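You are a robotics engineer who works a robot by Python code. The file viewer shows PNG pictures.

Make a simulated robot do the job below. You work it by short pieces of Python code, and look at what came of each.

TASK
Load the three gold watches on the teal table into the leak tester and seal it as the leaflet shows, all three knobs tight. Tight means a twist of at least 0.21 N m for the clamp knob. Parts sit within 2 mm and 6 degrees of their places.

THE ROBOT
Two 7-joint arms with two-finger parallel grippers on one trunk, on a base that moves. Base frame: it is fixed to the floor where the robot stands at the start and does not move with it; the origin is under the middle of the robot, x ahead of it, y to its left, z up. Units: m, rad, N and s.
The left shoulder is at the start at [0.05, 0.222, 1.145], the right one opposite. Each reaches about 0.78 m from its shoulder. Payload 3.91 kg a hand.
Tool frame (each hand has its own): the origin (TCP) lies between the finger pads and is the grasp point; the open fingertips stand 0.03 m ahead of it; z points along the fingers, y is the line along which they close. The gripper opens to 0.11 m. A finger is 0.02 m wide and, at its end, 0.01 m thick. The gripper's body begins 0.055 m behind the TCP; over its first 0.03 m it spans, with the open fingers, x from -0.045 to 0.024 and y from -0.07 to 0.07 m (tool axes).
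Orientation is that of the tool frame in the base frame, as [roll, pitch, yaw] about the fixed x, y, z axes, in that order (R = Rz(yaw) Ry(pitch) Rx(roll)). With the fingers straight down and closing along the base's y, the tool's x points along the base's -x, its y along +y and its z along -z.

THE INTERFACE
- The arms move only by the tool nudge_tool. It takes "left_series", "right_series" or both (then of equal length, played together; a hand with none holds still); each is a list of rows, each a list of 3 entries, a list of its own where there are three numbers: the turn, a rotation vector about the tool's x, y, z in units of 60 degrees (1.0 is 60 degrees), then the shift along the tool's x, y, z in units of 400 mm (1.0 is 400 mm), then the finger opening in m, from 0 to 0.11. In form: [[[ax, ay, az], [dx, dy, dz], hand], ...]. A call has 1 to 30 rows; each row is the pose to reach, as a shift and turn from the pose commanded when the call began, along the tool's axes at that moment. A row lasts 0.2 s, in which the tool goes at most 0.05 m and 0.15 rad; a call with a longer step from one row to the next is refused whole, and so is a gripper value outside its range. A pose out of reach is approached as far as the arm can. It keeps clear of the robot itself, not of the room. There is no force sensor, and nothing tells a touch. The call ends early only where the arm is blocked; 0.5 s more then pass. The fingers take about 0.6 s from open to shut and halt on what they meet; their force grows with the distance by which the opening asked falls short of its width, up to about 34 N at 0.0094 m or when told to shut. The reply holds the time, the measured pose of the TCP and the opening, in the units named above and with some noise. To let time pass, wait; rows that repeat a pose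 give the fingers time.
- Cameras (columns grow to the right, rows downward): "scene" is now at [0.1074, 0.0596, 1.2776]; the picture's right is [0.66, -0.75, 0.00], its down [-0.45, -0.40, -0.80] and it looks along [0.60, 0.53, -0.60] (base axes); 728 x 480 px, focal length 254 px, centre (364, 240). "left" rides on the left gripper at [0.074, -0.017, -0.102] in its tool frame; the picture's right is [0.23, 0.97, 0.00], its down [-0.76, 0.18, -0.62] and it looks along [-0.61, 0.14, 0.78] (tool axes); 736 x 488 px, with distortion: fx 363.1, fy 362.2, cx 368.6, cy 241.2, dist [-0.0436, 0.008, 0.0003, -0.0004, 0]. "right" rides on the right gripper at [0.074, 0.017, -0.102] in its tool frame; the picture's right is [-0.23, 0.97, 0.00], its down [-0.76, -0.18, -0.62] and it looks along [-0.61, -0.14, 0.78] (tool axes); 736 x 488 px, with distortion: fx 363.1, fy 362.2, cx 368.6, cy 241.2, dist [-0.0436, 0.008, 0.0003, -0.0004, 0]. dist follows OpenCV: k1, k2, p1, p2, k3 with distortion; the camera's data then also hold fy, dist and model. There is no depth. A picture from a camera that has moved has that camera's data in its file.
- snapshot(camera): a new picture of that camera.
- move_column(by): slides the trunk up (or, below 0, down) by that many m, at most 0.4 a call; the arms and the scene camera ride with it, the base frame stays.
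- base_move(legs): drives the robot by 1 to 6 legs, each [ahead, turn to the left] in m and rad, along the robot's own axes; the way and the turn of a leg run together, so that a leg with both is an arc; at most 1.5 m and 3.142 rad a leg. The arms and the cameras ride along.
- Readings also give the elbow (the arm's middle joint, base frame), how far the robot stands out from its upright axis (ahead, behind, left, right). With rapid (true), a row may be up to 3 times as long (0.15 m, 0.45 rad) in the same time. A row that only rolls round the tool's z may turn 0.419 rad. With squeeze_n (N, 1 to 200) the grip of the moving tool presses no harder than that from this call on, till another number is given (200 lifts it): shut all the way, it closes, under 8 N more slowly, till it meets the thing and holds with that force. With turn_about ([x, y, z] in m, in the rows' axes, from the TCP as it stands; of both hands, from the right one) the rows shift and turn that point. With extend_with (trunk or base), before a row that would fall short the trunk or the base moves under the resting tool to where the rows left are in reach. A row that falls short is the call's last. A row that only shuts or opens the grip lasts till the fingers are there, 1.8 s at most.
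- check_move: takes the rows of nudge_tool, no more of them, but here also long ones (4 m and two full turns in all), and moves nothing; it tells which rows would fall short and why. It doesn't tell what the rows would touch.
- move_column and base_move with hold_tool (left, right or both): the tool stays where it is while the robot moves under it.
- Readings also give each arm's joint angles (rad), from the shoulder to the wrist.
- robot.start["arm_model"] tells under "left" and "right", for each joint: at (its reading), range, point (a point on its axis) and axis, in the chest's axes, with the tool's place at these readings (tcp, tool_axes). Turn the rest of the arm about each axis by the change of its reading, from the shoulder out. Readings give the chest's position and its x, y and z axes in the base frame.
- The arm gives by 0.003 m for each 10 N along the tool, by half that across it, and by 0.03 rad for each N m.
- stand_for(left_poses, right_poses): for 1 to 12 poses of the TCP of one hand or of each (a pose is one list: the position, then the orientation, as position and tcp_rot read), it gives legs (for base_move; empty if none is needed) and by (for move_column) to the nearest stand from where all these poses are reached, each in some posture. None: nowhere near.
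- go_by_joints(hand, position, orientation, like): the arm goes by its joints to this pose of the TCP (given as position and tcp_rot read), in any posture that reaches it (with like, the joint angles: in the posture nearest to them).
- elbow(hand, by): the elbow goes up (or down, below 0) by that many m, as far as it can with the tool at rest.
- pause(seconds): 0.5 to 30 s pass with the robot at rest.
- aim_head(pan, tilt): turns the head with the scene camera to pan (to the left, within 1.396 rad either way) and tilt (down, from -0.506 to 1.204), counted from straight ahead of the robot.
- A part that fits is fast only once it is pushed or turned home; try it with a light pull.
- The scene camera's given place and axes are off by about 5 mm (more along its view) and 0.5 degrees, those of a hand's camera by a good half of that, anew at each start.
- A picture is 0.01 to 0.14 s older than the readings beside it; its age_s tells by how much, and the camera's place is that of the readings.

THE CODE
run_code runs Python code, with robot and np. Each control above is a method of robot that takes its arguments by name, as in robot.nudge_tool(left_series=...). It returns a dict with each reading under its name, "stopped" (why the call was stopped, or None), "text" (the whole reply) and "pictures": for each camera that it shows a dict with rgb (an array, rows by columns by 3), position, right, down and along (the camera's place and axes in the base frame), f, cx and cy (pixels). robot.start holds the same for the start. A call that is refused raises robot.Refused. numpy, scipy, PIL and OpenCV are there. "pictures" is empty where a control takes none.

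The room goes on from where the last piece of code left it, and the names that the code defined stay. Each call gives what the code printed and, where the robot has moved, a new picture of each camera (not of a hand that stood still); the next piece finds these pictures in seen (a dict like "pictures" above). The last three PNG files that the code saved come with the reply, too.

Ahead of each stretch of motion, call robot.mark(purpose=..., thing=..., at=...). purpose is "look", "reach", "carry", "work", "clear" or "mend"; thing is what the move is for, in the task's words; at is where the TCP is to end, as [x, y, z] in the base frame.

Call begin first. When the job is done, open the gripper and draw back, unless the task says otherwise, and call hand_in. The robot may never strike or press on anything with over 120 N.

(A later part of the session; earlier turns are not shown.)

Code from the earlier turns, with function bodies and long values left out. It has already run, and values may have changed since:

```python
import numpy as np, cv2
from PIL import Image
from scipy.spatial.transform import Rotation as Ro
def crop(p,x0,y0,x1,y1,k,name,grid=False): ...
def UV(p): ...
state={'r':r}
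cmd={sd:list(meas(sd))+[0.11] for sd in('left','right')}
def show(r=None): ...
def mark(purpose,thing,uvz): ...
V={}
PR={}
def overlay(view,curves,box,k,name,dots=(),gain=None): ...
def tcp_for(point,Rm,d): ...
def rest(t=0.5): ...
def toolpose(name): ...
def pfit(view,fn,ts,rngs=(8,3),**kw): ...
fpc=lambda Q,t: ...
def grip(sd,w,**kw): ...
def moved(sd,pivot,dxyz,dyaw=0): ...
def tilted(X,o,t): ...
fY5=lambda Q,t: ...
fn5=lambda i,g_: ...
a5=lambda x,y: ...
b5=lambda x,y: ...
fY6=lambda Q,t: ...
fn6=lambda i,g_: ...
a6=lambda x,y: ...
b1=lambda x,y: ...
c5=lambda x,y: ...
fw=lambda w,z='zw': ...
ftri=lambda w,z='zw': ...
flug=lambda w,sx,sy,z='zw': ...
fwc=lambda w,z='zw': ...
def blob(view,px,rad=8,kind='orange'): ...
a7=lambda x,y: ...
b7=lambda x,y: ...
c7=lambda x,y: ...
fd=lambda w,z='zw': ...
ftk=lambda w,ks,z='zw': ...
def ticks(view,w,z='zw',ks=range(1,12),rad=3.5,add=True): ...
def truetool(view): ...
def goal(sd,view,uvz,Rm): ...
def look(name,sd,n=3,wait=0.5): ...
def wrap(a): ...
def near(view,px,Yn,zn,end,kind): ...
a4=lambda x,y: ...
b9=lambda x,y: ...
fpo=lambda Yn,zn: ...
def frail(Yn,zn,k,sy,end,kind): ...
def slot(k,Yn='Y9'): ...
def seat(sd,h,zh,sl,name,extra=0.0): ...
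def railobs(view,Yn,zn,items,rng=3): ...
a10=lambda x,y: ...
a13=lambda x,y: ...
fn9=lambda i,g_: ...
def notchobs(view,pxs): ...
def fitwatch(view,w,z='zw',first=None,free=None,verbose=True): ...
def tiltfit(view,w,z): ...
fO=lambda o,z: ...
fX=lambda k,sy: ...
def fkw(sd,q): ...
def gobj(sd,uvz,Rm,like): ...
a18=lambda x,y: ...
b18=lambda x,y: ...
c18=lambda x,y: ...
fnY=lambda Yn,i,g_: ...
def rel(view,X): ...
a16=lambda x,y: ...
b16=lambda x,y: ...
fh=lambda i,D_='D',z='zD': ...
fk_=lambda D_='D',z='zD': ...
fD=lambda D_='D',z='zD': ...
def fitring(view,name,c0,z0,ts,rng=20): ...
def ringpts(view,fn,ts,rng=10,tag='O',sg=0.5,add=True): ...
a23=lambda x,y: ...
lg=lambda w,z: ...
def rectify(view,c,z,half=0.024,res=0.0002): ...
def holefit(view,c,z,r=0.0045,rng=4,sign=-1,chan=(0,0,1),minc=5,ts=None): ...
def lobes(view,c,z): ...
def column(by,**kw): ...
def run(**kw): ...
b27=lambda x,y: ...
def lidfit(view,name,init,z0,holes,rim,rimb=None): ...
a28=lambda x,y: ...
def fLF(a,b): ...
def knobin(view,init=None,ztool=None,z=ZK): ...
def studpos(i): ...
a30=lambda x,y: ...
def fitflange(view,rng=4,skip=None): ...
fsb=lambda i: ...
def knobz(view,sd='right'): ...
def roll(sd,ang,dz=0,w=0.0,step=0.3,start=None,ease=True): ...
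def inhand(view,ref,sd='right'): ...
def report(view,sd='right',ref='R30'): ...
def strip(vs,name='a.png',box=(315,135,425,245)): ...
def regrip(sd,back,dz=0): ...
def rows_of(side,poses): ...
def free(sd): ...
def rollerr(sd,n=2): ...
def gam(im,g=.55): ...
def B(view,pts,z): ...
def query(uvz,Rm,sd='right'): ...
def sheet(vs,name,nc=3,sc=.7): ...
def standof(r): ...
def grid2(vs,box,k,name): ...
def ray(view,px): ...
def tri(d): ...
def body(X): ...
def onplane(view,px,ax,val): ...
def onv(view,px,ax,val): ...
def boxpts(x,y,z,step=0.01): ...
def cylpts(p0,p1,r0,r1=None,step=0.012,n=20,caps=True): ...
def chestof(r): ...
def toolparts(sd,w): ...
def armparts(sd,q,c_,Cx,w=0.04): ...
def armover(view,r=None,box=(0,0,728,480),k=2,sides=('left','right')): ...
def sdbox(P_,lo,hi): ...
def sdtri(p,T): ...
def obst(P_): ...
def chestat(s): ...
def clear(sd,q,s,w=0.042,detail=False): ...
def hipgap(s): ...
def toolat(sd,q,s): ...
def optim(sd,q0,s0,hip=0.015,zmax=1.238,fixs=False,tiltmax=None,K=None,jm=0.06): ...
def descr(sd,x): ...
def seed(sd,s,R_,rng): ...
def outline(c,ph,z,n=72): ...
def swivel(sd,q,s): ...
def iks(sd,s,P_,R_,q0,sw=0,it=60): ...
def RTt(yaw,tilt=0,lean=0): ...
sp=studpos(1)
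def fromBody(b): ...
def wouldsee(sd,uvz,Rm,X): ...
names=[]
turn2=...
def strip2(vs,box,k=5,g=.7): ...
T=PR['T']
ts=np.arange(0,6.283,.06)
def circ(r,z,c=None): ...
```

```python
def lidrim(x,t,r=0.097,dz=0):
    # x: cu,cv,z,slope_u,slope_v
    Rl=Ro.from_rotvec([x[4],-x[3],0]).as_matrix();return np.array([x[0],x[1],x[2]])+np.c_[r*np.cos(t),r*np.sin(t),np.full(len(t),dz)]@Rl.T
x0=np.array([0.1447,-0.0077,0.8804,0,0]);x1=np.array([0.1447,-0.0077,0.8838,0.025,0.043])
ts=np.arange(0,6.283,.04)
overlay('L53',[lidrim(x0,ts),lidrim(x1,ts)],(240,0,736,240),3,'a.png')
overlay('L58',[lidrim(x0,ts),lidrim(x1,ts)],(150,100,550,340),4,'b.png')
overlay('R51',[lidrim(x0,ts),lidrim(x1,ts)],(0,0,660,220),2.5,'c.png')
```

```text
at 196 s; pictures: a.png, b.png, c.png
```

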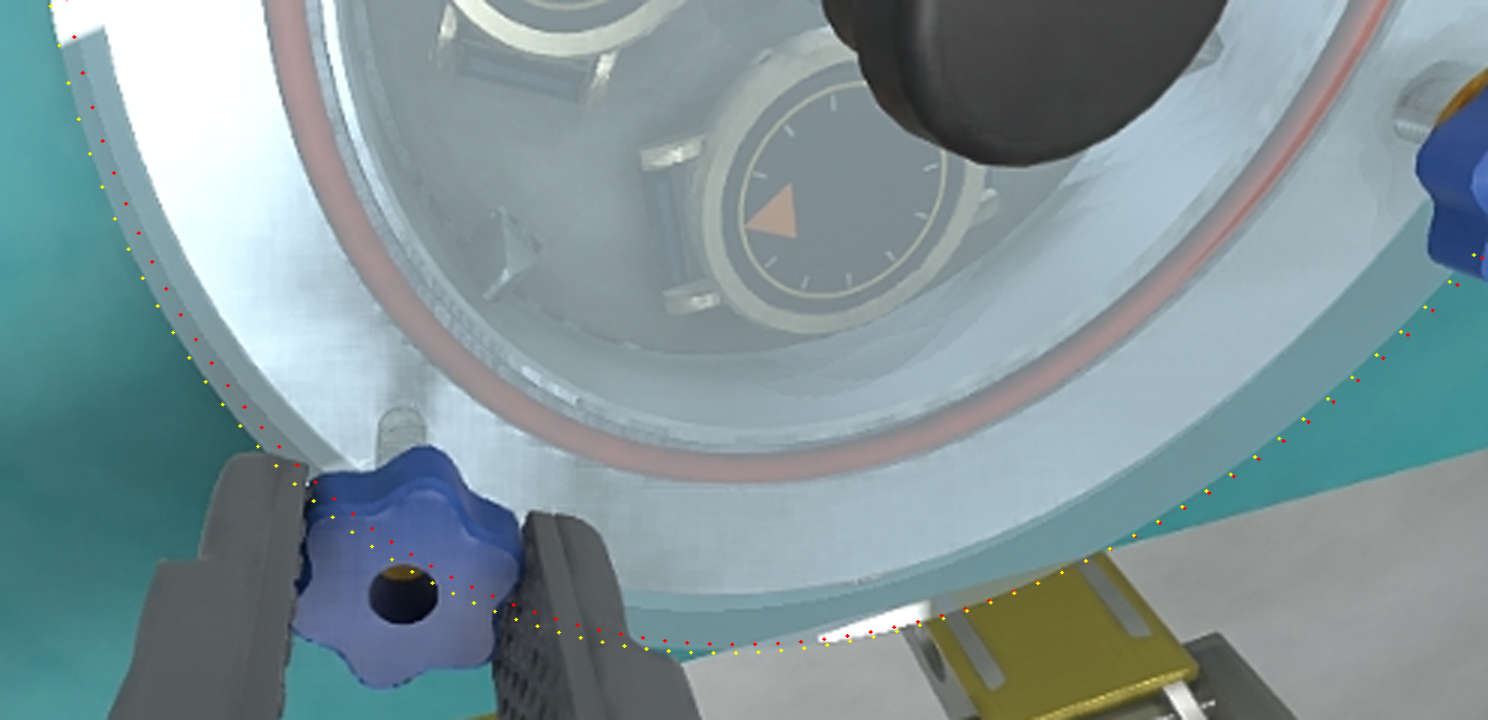

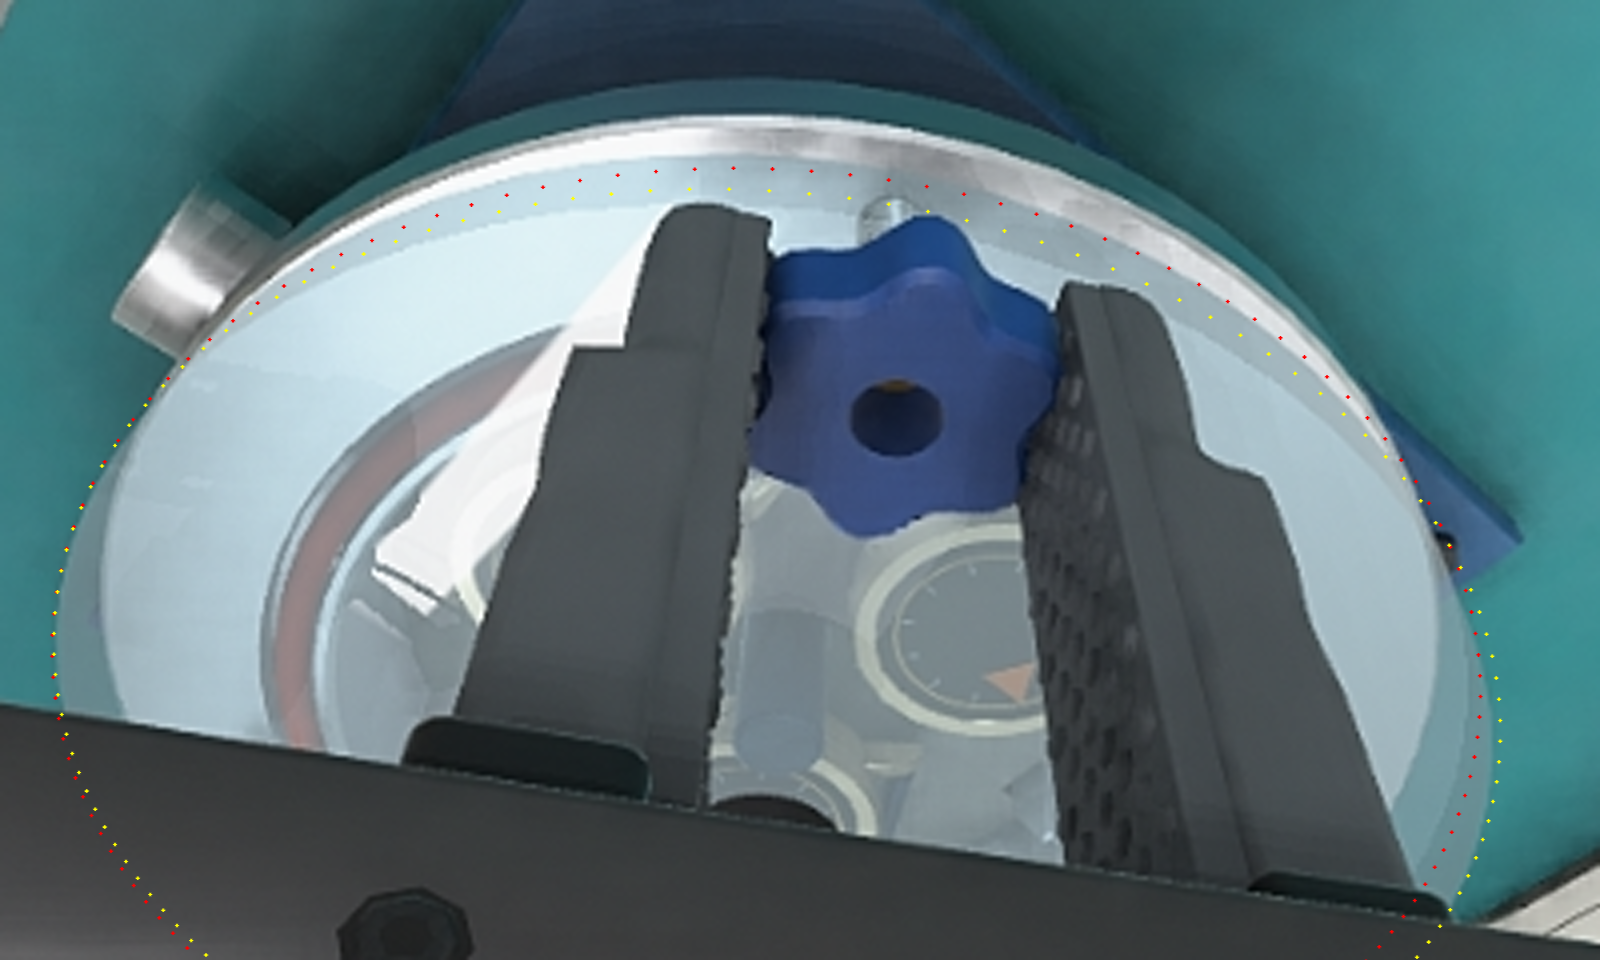

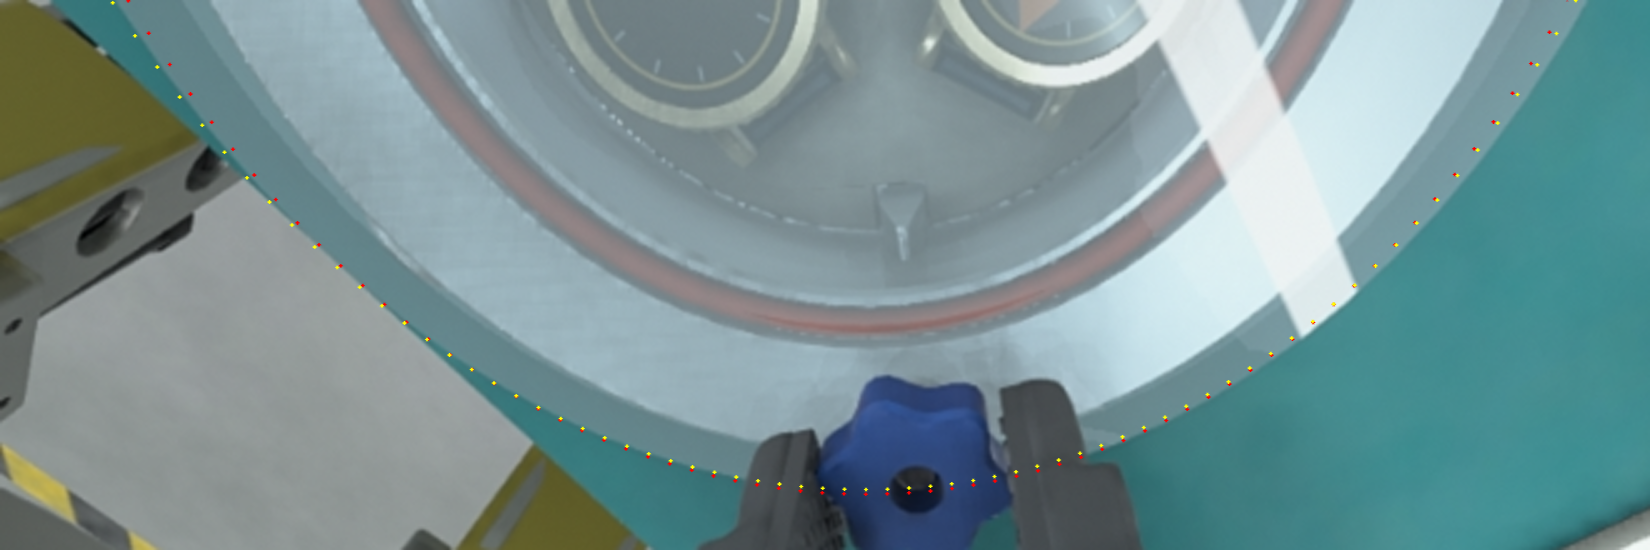

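```python
ims=[]
for v in('L55','L58'):
    ims.append(overlay(v,[lidrim(x0,ts),lidrim(x1,ts),circ(.097,.8653),lidrim(x1,ts,dz=-.012),np.array([[sp[0]+.004*np.cos(t),sp[1]+.004*np.sin(t),.8653] for t in ts[::8]])],(230,110,530,230),6,None))
    print(v,PR['n_'+v].round(4),truetool(v)[0].round(4),UV(np.array(V[v]['r']['left_position'])).round(4))
Image.fromarray(np.vstack(ims)).save('a.png')
```

```text
L55 [ 0.      0.0006  0.0011 -0.0005  0.0009  0.0005] [0.1016 0.0665 0.9233] [0.1022 0.0675 0.9238]
L58 [0.0001 0.0001 0.0001 0.0001 0.0006 0.0002] [0.1026 0.0662 0.9205] [0.1015 0.066  0.922 ]
at 196 s; pictures: a.png
```

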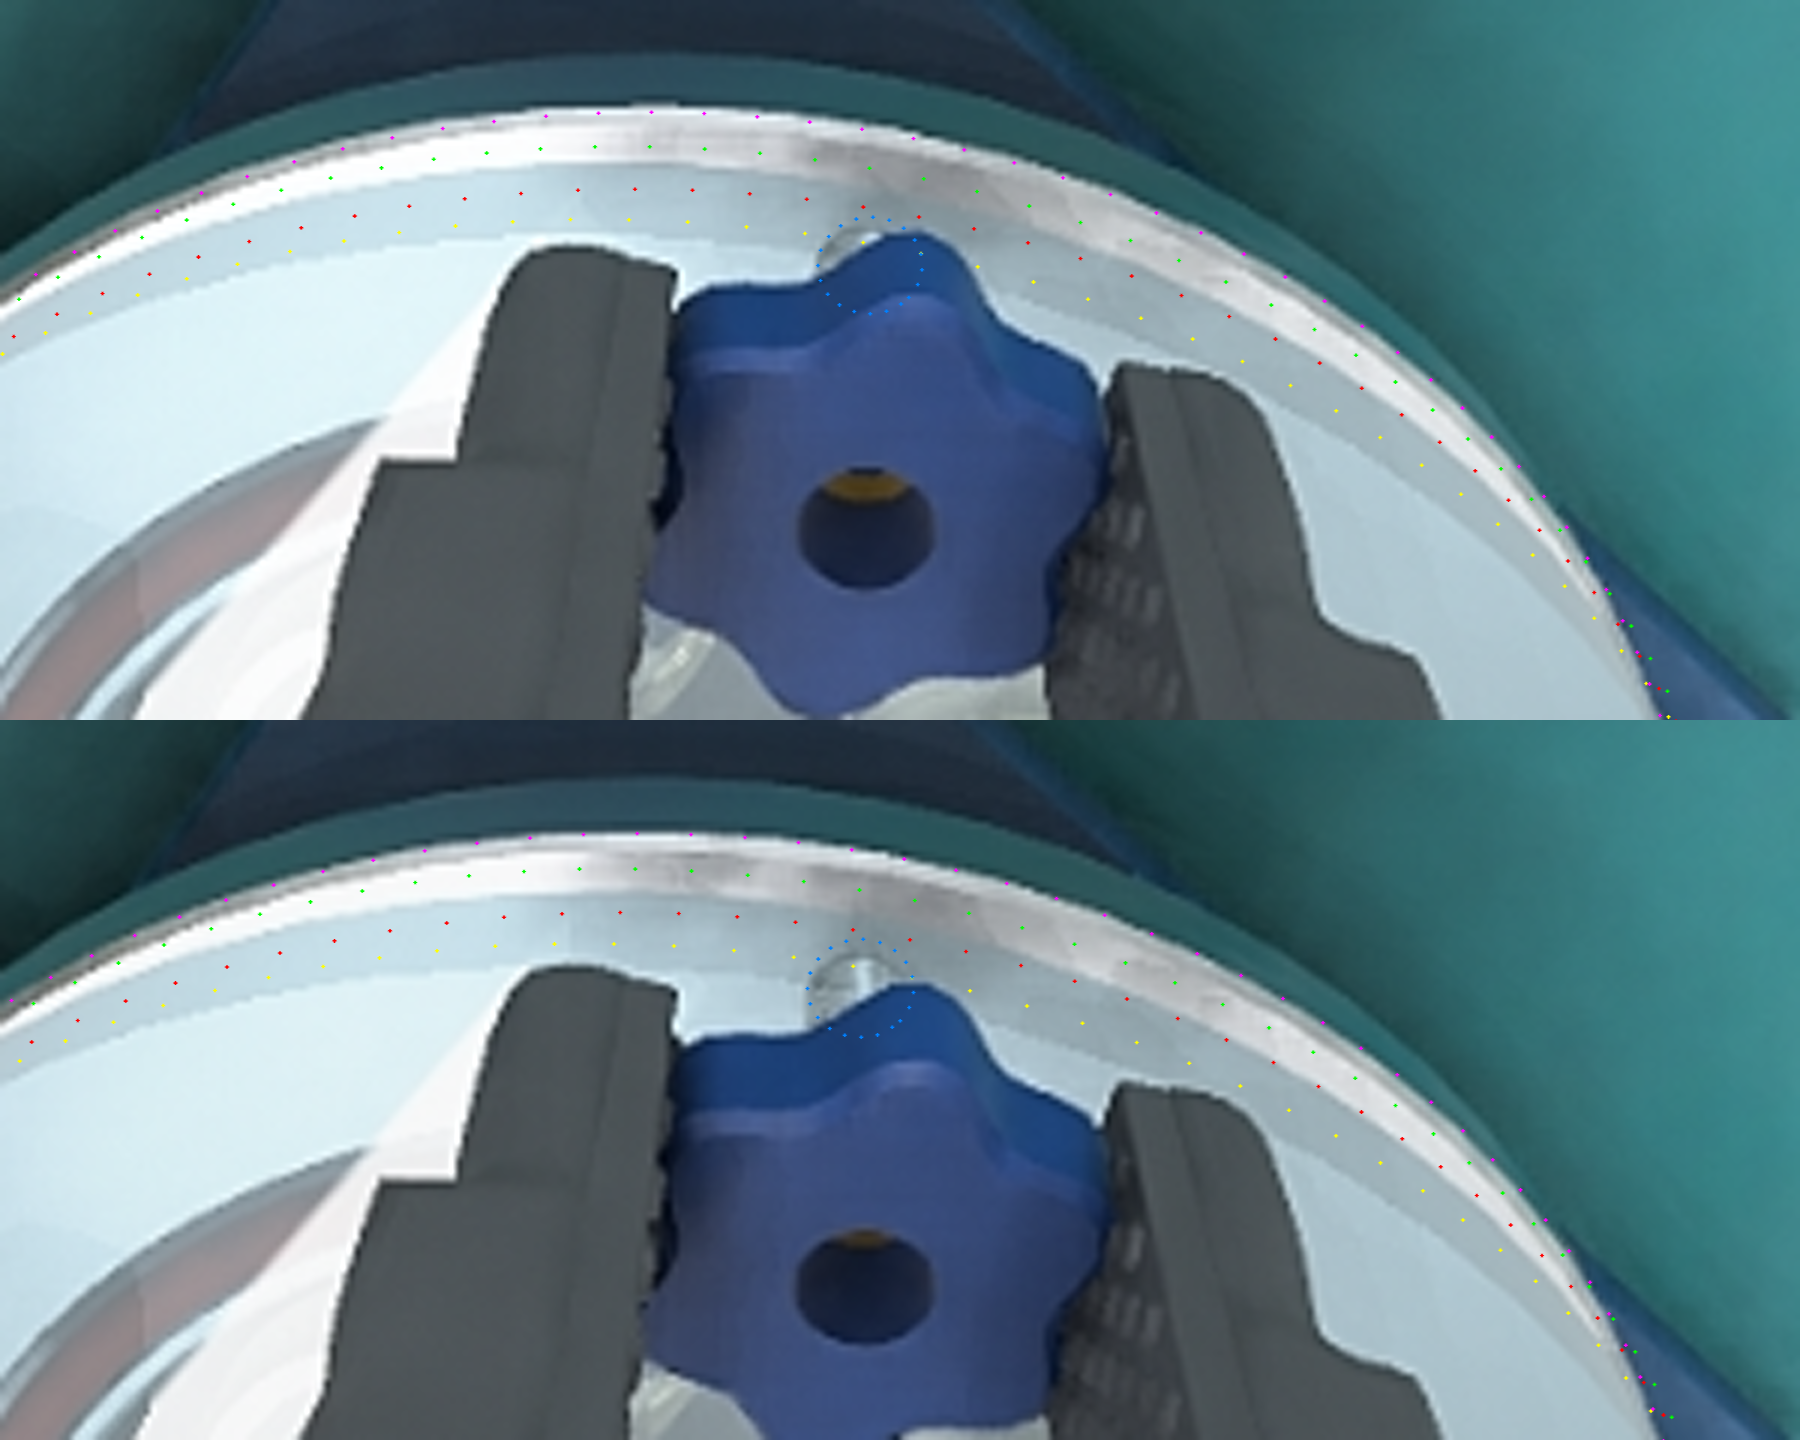

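```python
mark('mend','clamp knob 2: press the tilted lid down so that the thread catches',UV(cmd['left'][0])-[0,0,0.002])
run(left=regrip('left',np.radians(240),0.004),squeeze_n=15)
look('L59','left',wait=0);print(state['r']['left_gripper_width'],state['r']['left_position'][2])
p0=cmd['left'][0].copy();Rc=cmd['left'][1]
run(left=[(p0-[0,0,dz],Rc,0.0) for dz in(0.003,0.006)],squeeze_n=15)
look('L60','left',wait=0);show()
for v in('L59','L60'): report(v,'left','L53')
Image.fromarray(strip2(['L54','L55','L59','L60'],(330,135,420,240))).save('a.png')
```

```text
0.0276 0.9234
left uvz [0.1028 0.0676 0.9215] yaw,tilt,roll [3.108e+00 3.000e-03 2.000e-03] w 0.0273 err mm [0.6 1.3 4.1] rot [-0.001  0.003  0.   ] q [1.084, 0.394, -1.543, 2.056, -2.042, 1.635, 1.478]
right uvz [ 0.0915 -0.3702  1.0801] yaw,tilt,roll [-2.798e+00 -1.000e-03 -2.000e-03] w 0.0443 err mm [ 1.5 -0.2  0.1] rot [ 0.002 -0.     0.002] q [1.342, 1.953, -1.241, 2.37, -1.426, 1.592, 0.215]
t 200.5 stopped None chest z 1.2342
L59 tcp z 0.9246 read z 0.9234 cmd z 0.9174 gap mm 6.52 knob in tool [-0.53  0.16 19.18] stud [-0.43  0.11 33.64] lag 0.006 roll err -0.0002 0.0006 w 0.0276 q7 1.484 yaw 3.108
L60 tcp z 0.9226 read z 0.9215 cmd z 0.9174 gap mm 4.58 knob in tool [-0.37 -0.09 19.18] stud [-1.16  0.26 31.71] lag -0.035 roll err -0.0002 0.0028 w 0.0273 q7 1.478 yaw 3.105
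at 201 s; pictures: scene, left, a.png
```

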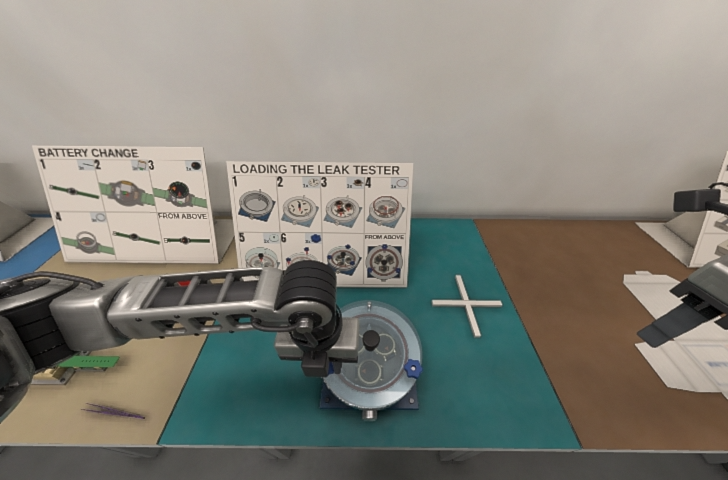

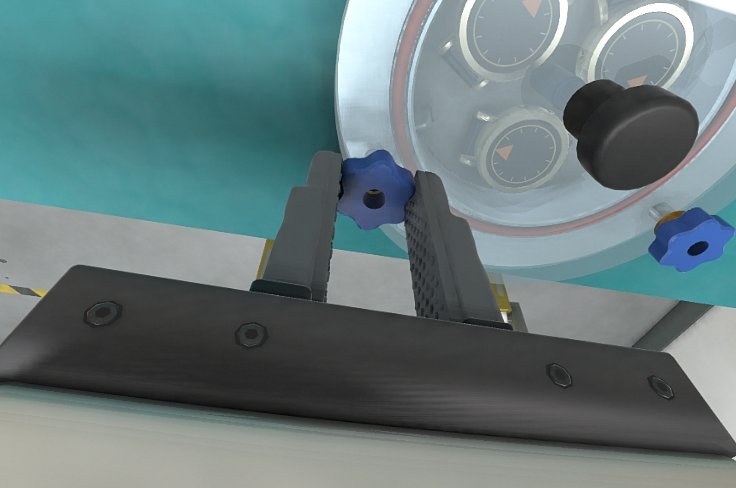

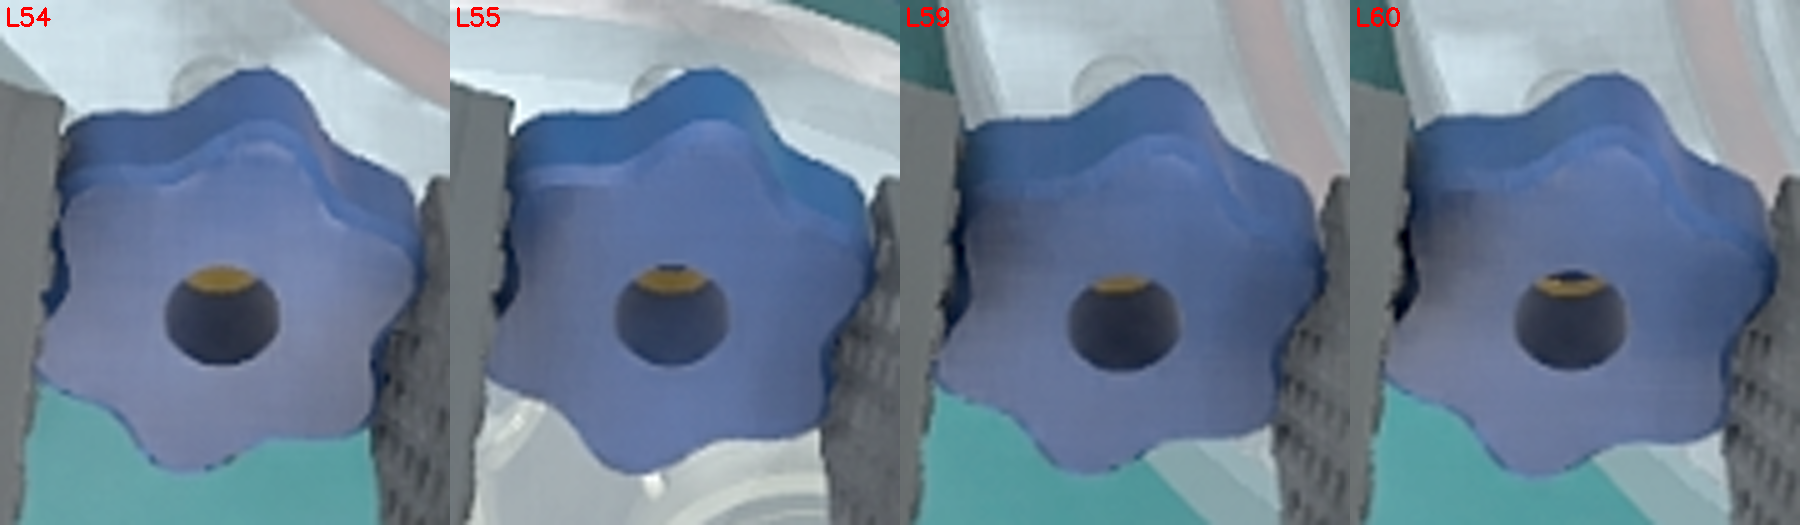

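```python
mark('work','clamp knob 2: screw on clockwise',UV(cmd['left'][0])-[0,0,0.001])
run(left=roll('left',np.radians(240),-0.0008,step=0.33),squeeze_n=15);turn2=np.radians(240)
look('L61','left',wait=0);show();report('L61','left','L53')
Image.fromarray(strip2(['L55','L58','L60','L61'],(330,135,420,240))).save('a.png')
```

```text
left uvz [0.1007 0.0677 0.9208] yaw,tilt,roll [-1.075e+00 -1.000e-03 -1.000e-03] w 0.0276 err mm [-1.5  1.4  4.2] rot [0.001 0.001 0.006] q [1.524, 0.316, -1.972, 2.059, -1.815, 1.229, -2.548]
right uvz [ 0.0915 -0.3701  1.0803] yaw,tilt,roll [-2.798e+00 -1.000e-03 -2.000e-03] w 0.0443 err mm [ 1.5 -0.1  0.3] rot [ 0.002 -0.     0.002] q [1.342, 1.953, -1.237, 2.368, -1.422, 1.595, 0.215]
t 203.7 stopped None chest z 1.2323
L61 tcp z 0.9207 read z 0.9208 cmd z 0.9166 gap mm 2.63 knob in tool [-5.500e-01 -1.000e-02  1.918e+01] stud [-0.29  0.09 29.75] lag -0.005 roll err -0.0058 -0.0045 w 0.0276 q7 -2.548 yaw -1.076
at 204 s; pictures: scene, left, a.png
```

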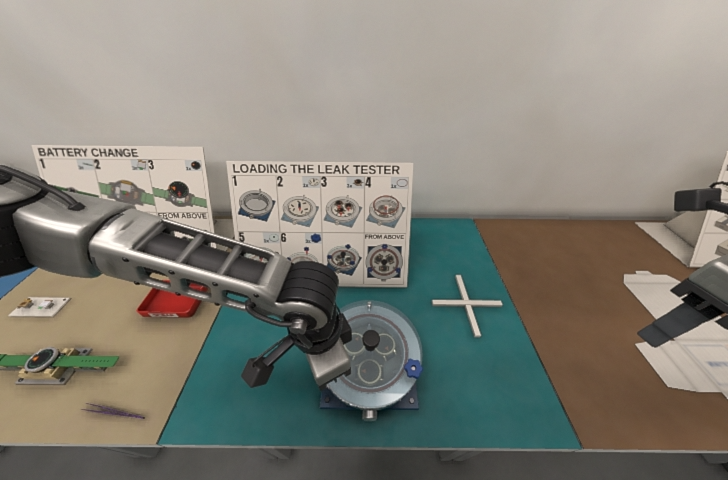

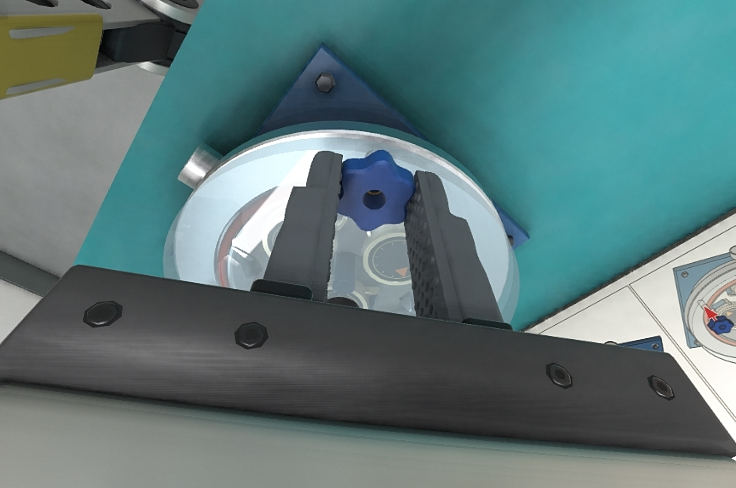

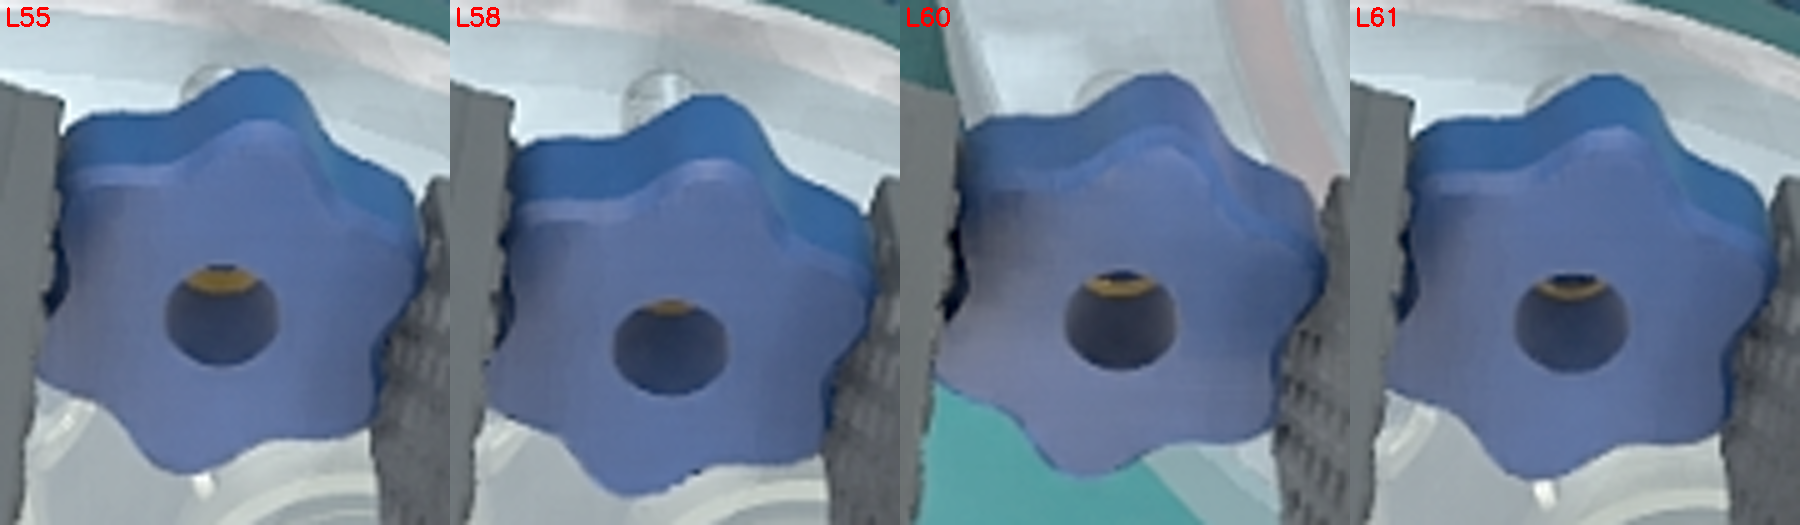

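```python
run(left=regrip('left',np.radians(300),0.0033),squeeze_n=15)
look('L62','left',wait=0);show();report('L62','left','L53')
Image.fromarray(strip2(['L59','L60','L61','L62'],(330,135,420,240))).save('a.png')
```

```text
left uvz [0.1009 0.0671 0.9207] yaw,tilt,roll [-2.131  0.004  0.003] w 0.0276 err mm [-1.3  0.7  0.8] rot [-0.005 -0.    -0.003] q [0.949, 0.387, -1.417, 2.059, -2.124, 1.74, 2.464]
right uvz [ 0.0918 -0.3703  1.0801] yaw,tilt,roll [-2.8e+00  1.0e-03 -3.0e-03] w 0.0443 err mm [ 1.8 -0.3  0.1] rot [0.002 0.002 0.   ] q [1.342, 1.953, -1.239, 2.37, -1.424, 1.592, 0.215]
t 207.9 stopped None chest z 1.2339
L62 tcp z 0.9208 read z 0.9207 cmd z 0.9198 gap mm 2.8 knob in tool [ 0.23 -0.   19.18] stud [ 0.92 -0.62 29.91] lag 0.02 roll err 0.003 0.0034 w 0.0276 q7 2.464 yaw -2.131
at 208 s; pictures: scene, left, a.png
```

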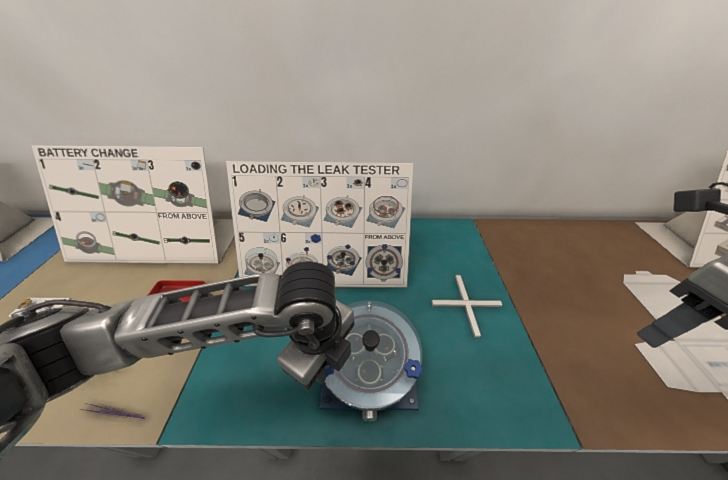

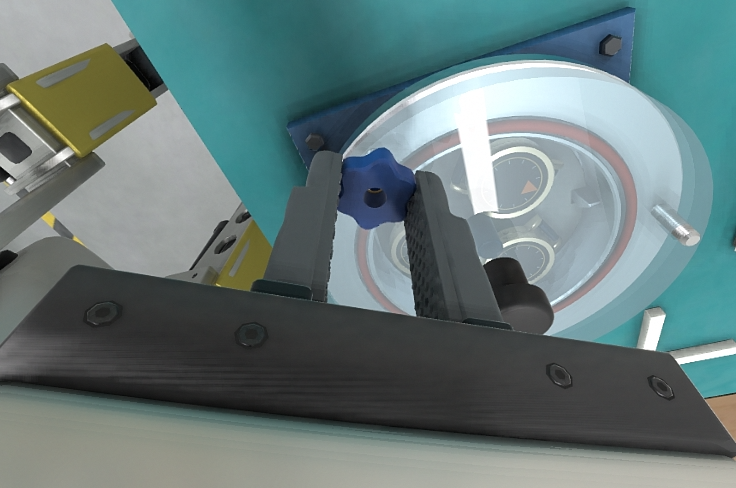

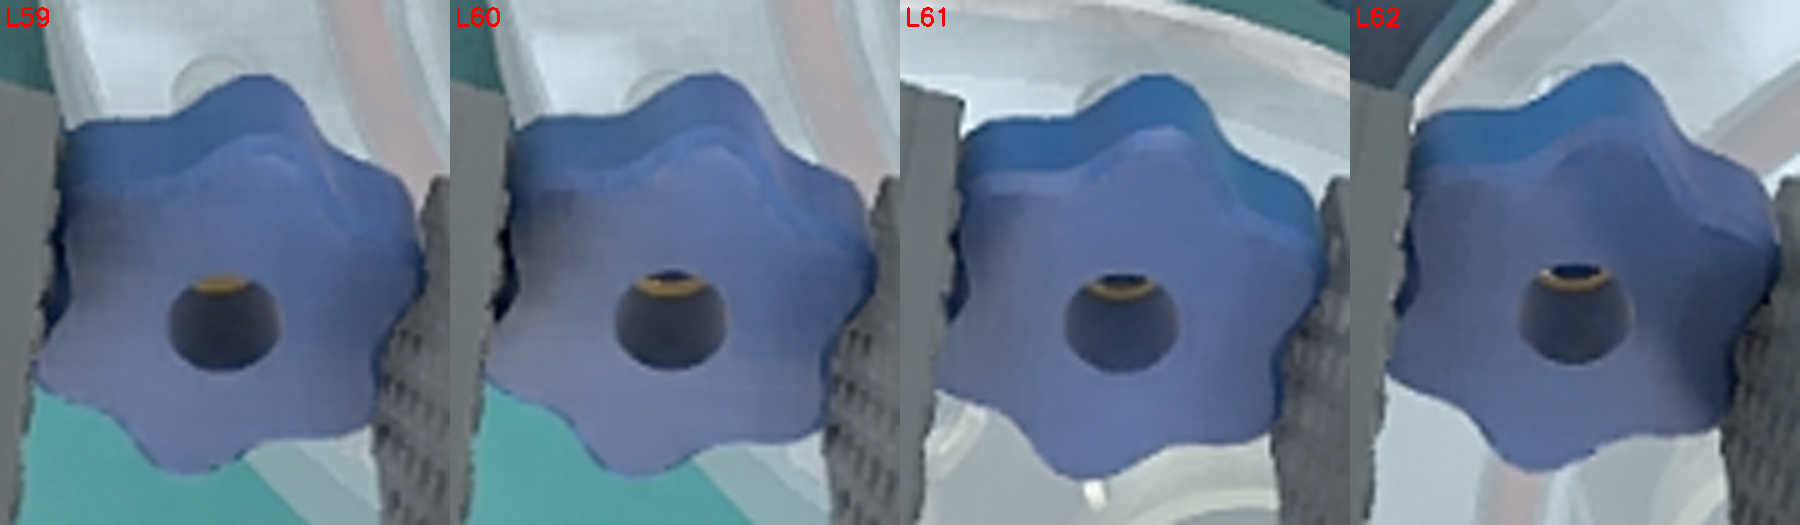

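```python
names=['L62']
for k in range(2):
    if k: run(left=regrip('left',np.radians(300),0),squeeze_n=15)
    w0=state['r']['left_gripper_width']
    if not 0.0265<w0<0.0285: print('odd grip',w0);break
    run(left=roll('left',np.radians(300),-0.00105,step=0.38),squeeze_n=15);turn2+=np.radians(300)
    nm='L%d'%(63+k);look(nm,'left',wait=0);report(nm,'left','L53');names.append(nm)
    if state['r']['left_gripper_width']>0.028: break
print(turn2);show();Image.fromarray(strip2(names,(330,135,420,240))).save('a.png')
```

```text
L63 tcp z 0.9199 read z 0.92 cmd z 0.9188 gap mm 1.86 knob in tool [2.800e-01 1.000e-02 1.918e+01] stud [ 0.97  0.16 28.98] lag -0.002 roll err -0.0018 0.0018 w 0.0276 q7 -2.546 yaw -1.082
L64 tcp z 0.9186 read z 0.9175 cmd z 0.9178 gap mm 0.53 knob in tool [ 0.22  0.04 19.18] stud [ 0.99  0.35 27.65] lag 0.008 roll err -0.0058 -0.0015 w 0.0276 q7 -2.541 yaw -1.079
14.660765716752369
left uvz [0.1019 0.0646 0.9175] yaw,tilt,roll [-1.075 -0.     0.002] w 0.0276 err mm [-0.3 -1.7 -0.3] rot [ 0.001 -0.001  0.006] q [1.543, 0.304, -1.998, 2.056, -1.812, 1.201, -2.541]
right uvz [ 0.0918 -0.3703  1.08  ] yaw,tilt,roll [-2.797e+00 -2.000e-03 -3.000e-03] w 0.0443 err mm [ 1.8 -0.3  0. ] rot [ 0.003 -0.001  0.003] q [1.342, 1.953, -1.239, 2.368, -1.422, 1.593, 0.215]
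t 221.1 stopped None chest z 1.2332
at 222 s; pictures: scene, left, a.png
```

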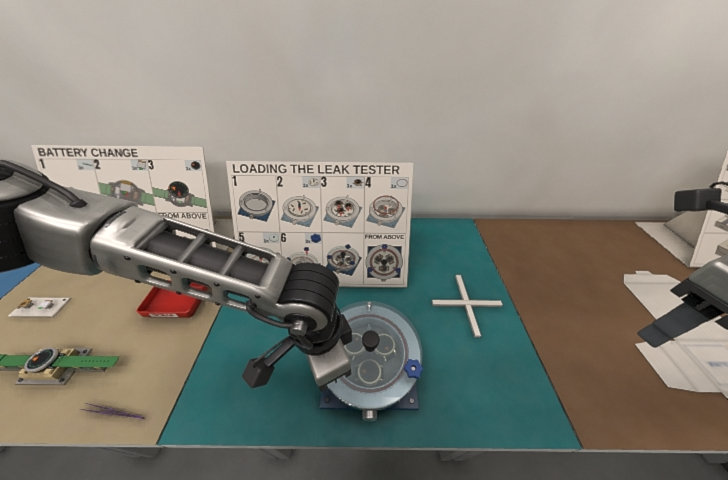

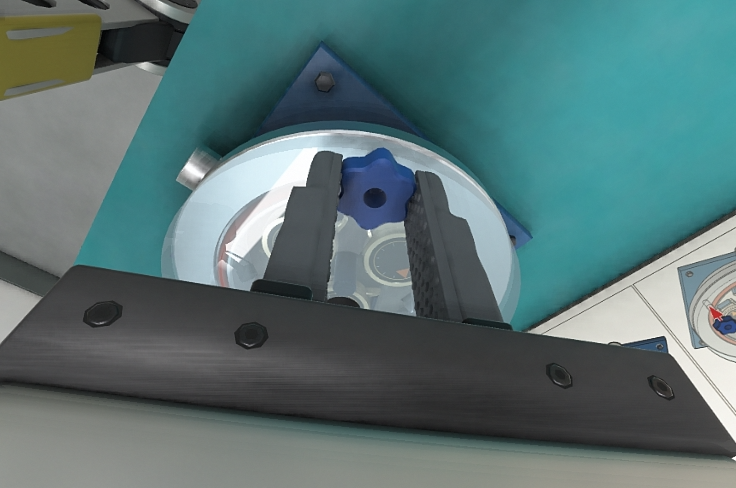

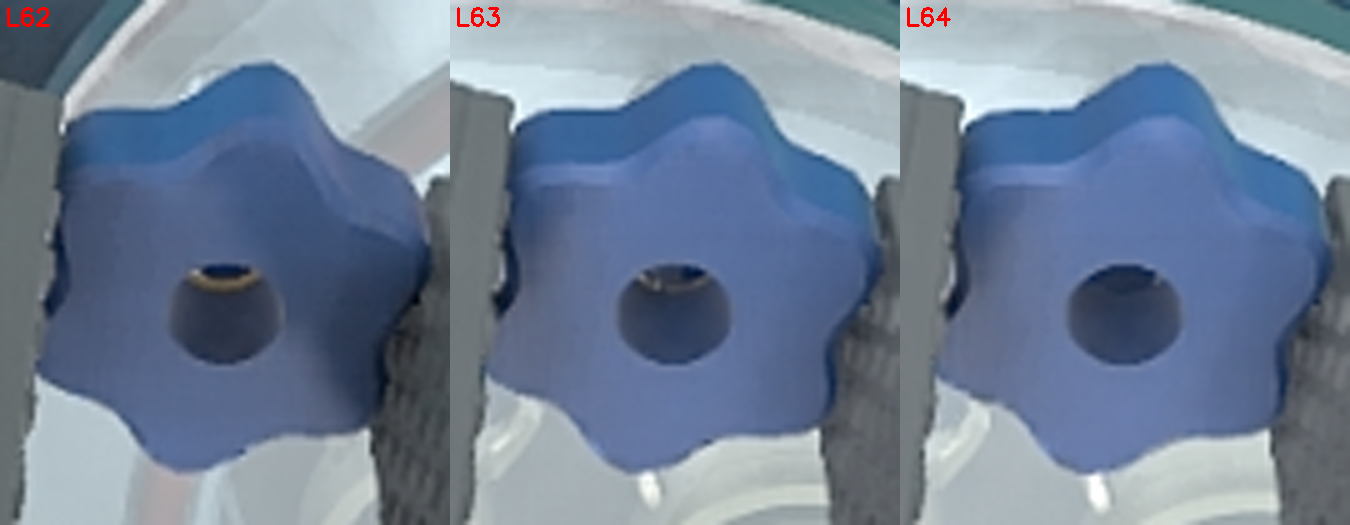

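```python
names=['L64']
for k in range(2):
    run(left=regrip('left',np.radians(300),0),squeeze_n=15)
    w0=state['r']['left_gripper_width']
    if not 0.0265<w0<0.0285: print('odd grip',w0);break
    run(left=roll('left',np.radians(300),-0.00105,step=0.38),squeeze_n=15);turn2+=np.radians(300)
    nm='L%d'%(65+k);look(nm,'left',wait=0);report(nm,'left','L53');names.append(nm)
    if state['r']['left_gripper_width']>0.028: break
print(turn2);show();Image.fromarray(strip2(names,(330,135,420,240))).save('a.png')
```

```text
L65 tcp z 0.9182 read z 0.9171 cmd z 0.9167 gap mm 0.16 knob in tool [ 6.000e-02 -1.000e-02  1.918e+01] stud [ 0.7  -0.35 27.28] lag 0.005 roll err -0.0018 0.0013 w 0.0276 q7 -2.543 yaw -1.082
L66 tcp z 0.9168 read z 0.9161 cmd z 0.9156 gap mm -1.2 knob in tool [ 0.45  0.   19.18] stud [ 1.47 -0.26 25.91] lag 0.153 roll err -0.0098 -0.0093 w 0.0293 q7 -2.536 yaw -1.071
25.13274122871835
left uvz [0.1027 0.0664 0.9161] yaw,tilt,roll [-1.071  0.003  0.002] w 0.0293 err mm [0.5 0.  0.4] rot [-0.002 -0.003  0.01 ] q [1.536, 0.305, -2.0, 2.054, -1.819, 1.197, -2.536]
right uvz [ 0.0918 -0.3703  1.0801] yaw,tilt,roll [-2.798e+00  1.000e-03 -3.000e-03] w 0.0443 err mm [ 1.8 -0.3  0.1] rot [0.002 0.002 0.002] q [1.339, 1.953, -1.234, 2.37, -1.422, 1.592, 0.215]
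t 243.7 stopped None chest z 1.2324
at 244 s; pictures: scene, a.png
```

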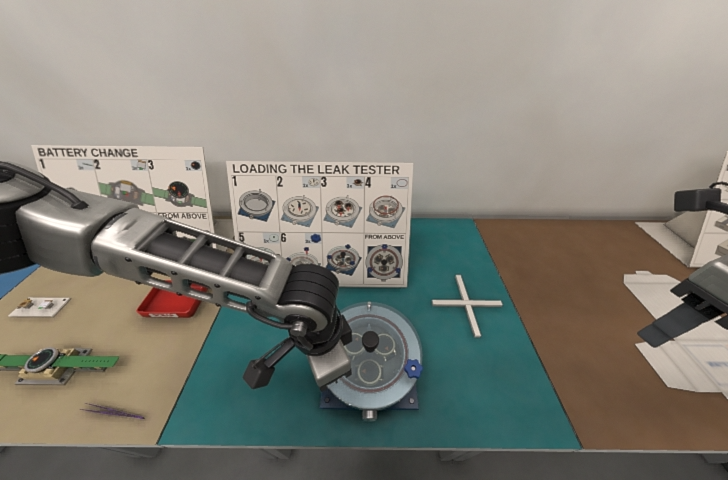

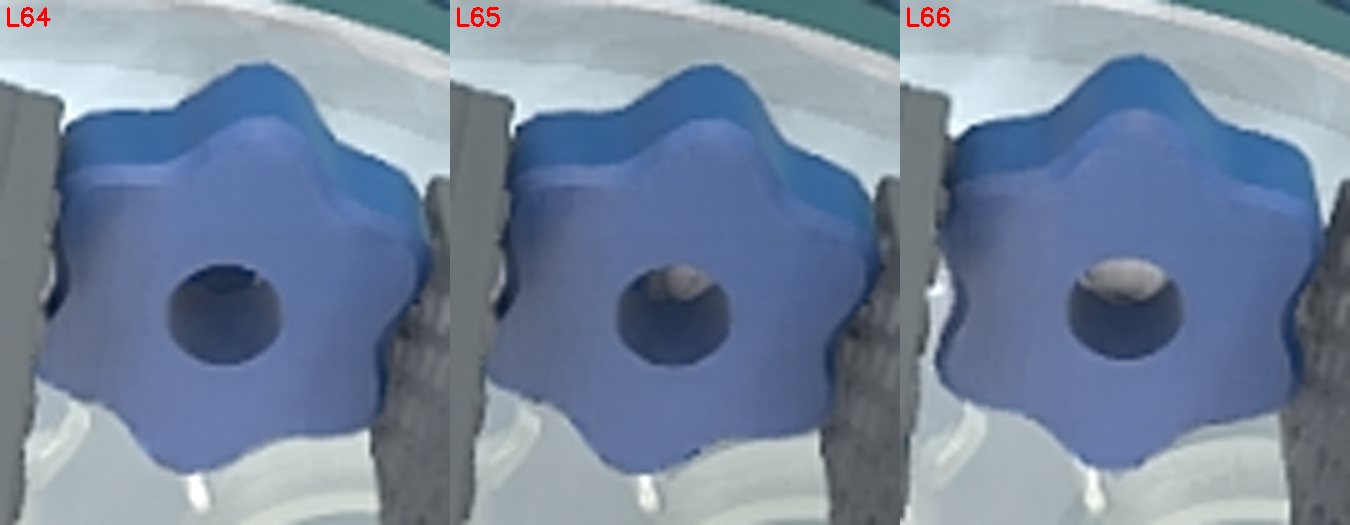

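```python
mark('work','clamp knob 2: tighten',UV(cmd['left'][0]))
run(left=[(cmd['left'][0],cmd['left'][1],0.0)]+roll('left',0.2,0,step=0.1,ease=False),squeeze_n=24)
look('L67','left',wait=0.5);report('L67','left','L53');show()
Image.fromarray(np.vstack([strip2(['L65','L66','L67'],(330,135,420,240)),strip2(['R44','R46','R51'],(322,135,412,240))])).save('a.png')
```

```text
L67 tcp z 0.9169 read z 0.9161 cmd z 0.9156 gap mm -1.15 knob in tool [ 0.77  0.   19.18] stud [ 1.7  -0.14 25.96] lag 0.217 roll err -0.0128 -0.0114 w 0.0294 q7 -2.731 yaw -1.269
left uvz [0.1027 0.0661 0.9161] yaw,tilt,roll [-1.268e+00  3.000e-03 -1.000e-03] w 0.0294 err mm [ 0.5 -0.2  0.4] rot [-0.003 -0.     0.013] q [1.55, 0.298, -2.012, 2.053, -1.81, 1.182, -2.731]
right uvz [ 0.0918 -0.3703  1.0801] yaw,tilt,roll [-2.798e+00  1.000e-03 -3.000e-03] w 0.0443 err mm [ 1.8 -0.3  0.1] rot [0.002 0.002 0.002] q [1.337, 1.953, -1.234, 2.37, -1.422, 1.592, 0.215]
t 245.1 stopped None chest z 1.2324
at 245 s; pictures: scene, left, a.png
```

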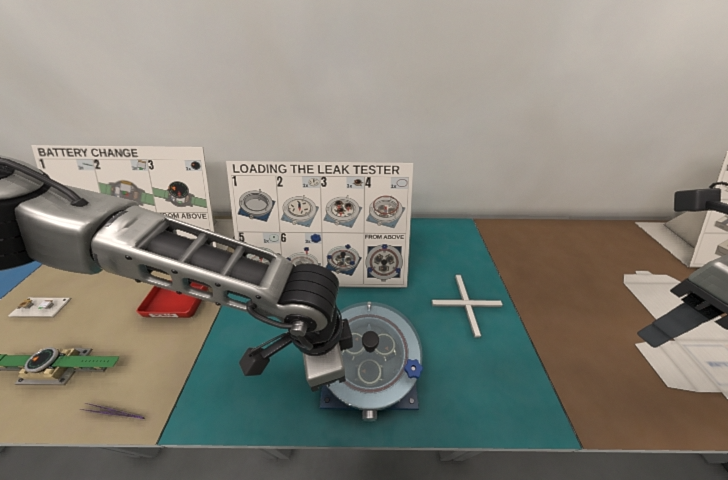

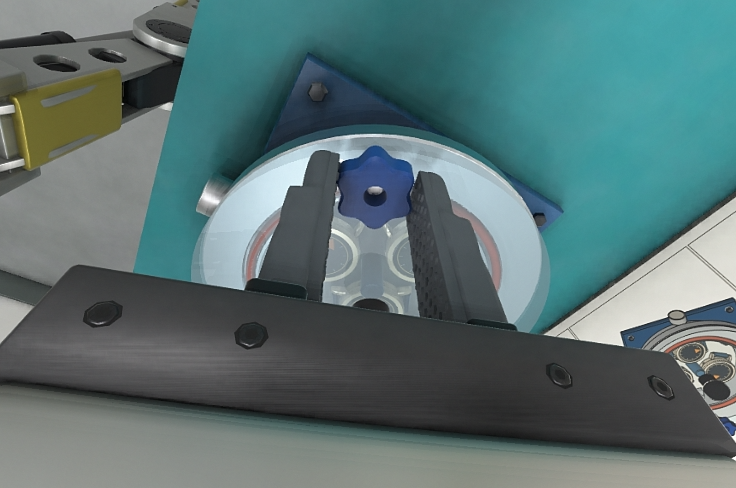

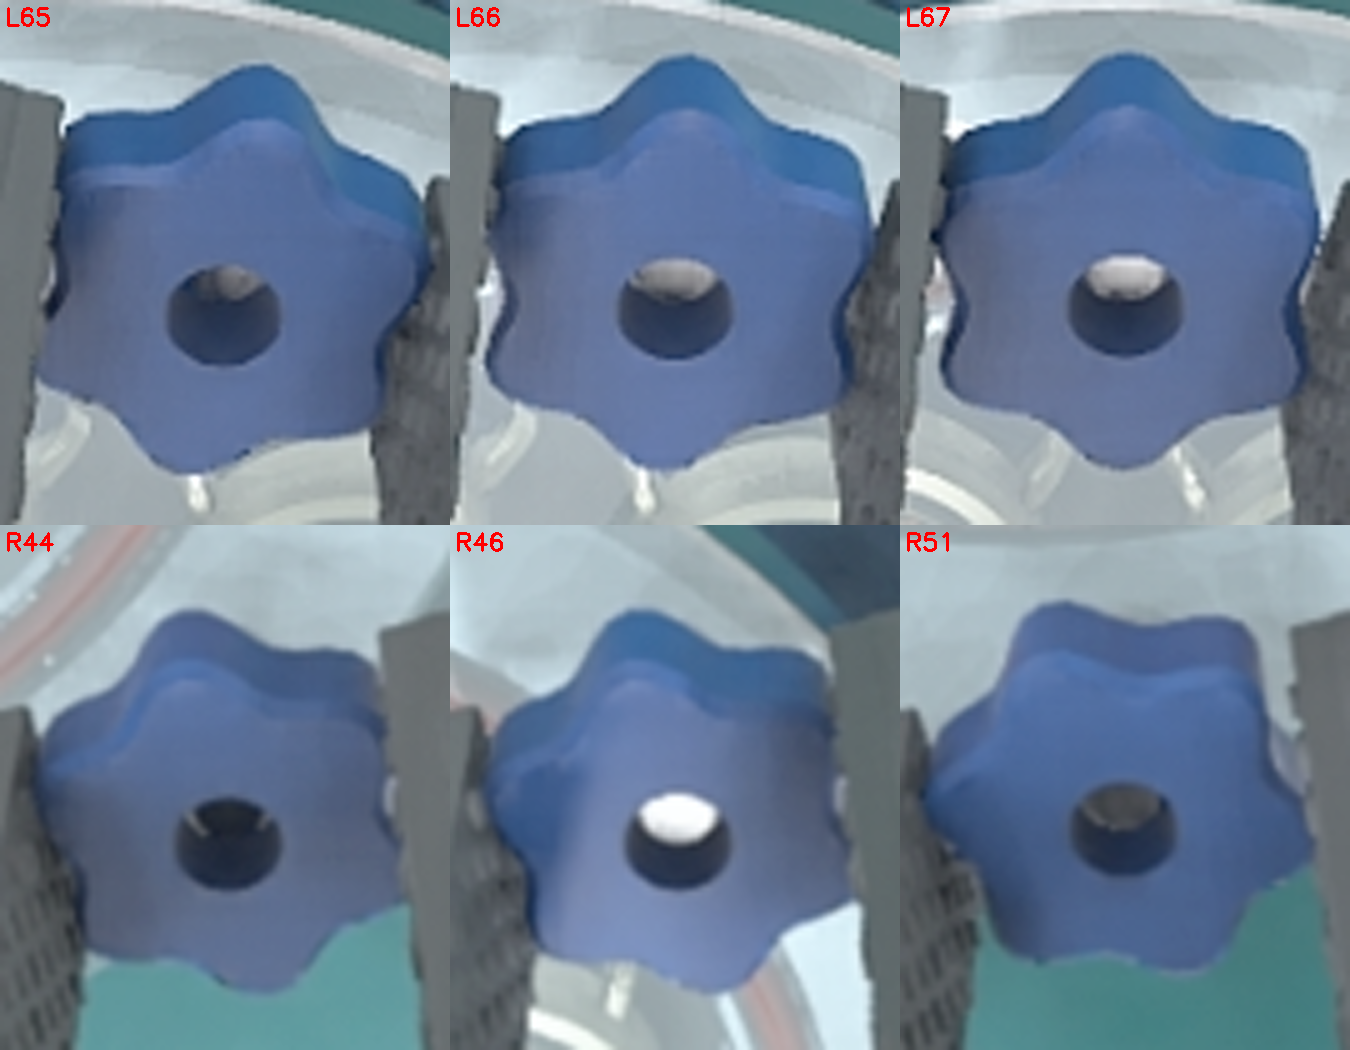

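```python
run(left=regrip('left',0.217+np.pi/3,0),squeeze_n=32)
look('L68','left',wait=0);report('L68','left','L53')
run(left=roll('left',0.3,0,step=0.1,ease=False),squeeze_n=32)
look('L69','left',wait=0.5);report('L69','left','L53');show()
Image.fromarray(strip2(['L67','L68','L69'],(330,135,420,240))).save('a.png')
```

```text
L68 tcp z 0.9165 read z 0.9162 cmd z 0.9156 gap mm -1.53 knob in tool [ 0.15 -0.05 19.18] stud [ 1.13 -0.2  25.58] lag 0.02 roll err -0.0028 -0.0012 w 0.027 q7 -1.504 yaw -0.015
L69 tcp z 0.9164 read z 0.9162 cmd z 0.9156 gap mm -1.59 knob in tool [ 0.15 -0.06 19.18] stud [ 0.74  0.66 25.53] lag 0.008 roll err -0.0118 -0.012 w 0.027 q7 -1.785 yaw -0.304
left uvz [0.1024 0.0668 0.9162] yaw,tilt,roll [-0.305  0.002  0.005] w 0.027 err mm [0.2 0.5 0.5] rot [ 0.004 -0.003  0.012] q [1.47, 0.328, -1.941, 2.051, -1.855, 1.267, -1.785]
right uvz [ 0.0918 -0.3703  1.0801] yaw,tilt,roll [-2.798e+00  1.000e-03 -3.000e-03] w 0.0443 err mm [ 1.8 -0.3  0.1] rot [0.002 0.002 0.002] q [1.335, 1.955, -1.241, 2.37, -1.428, 1.585, 0.215]
t 248.7 stopped None chest z 1.235
at 249 s; pictures: scene, left, a.png
```

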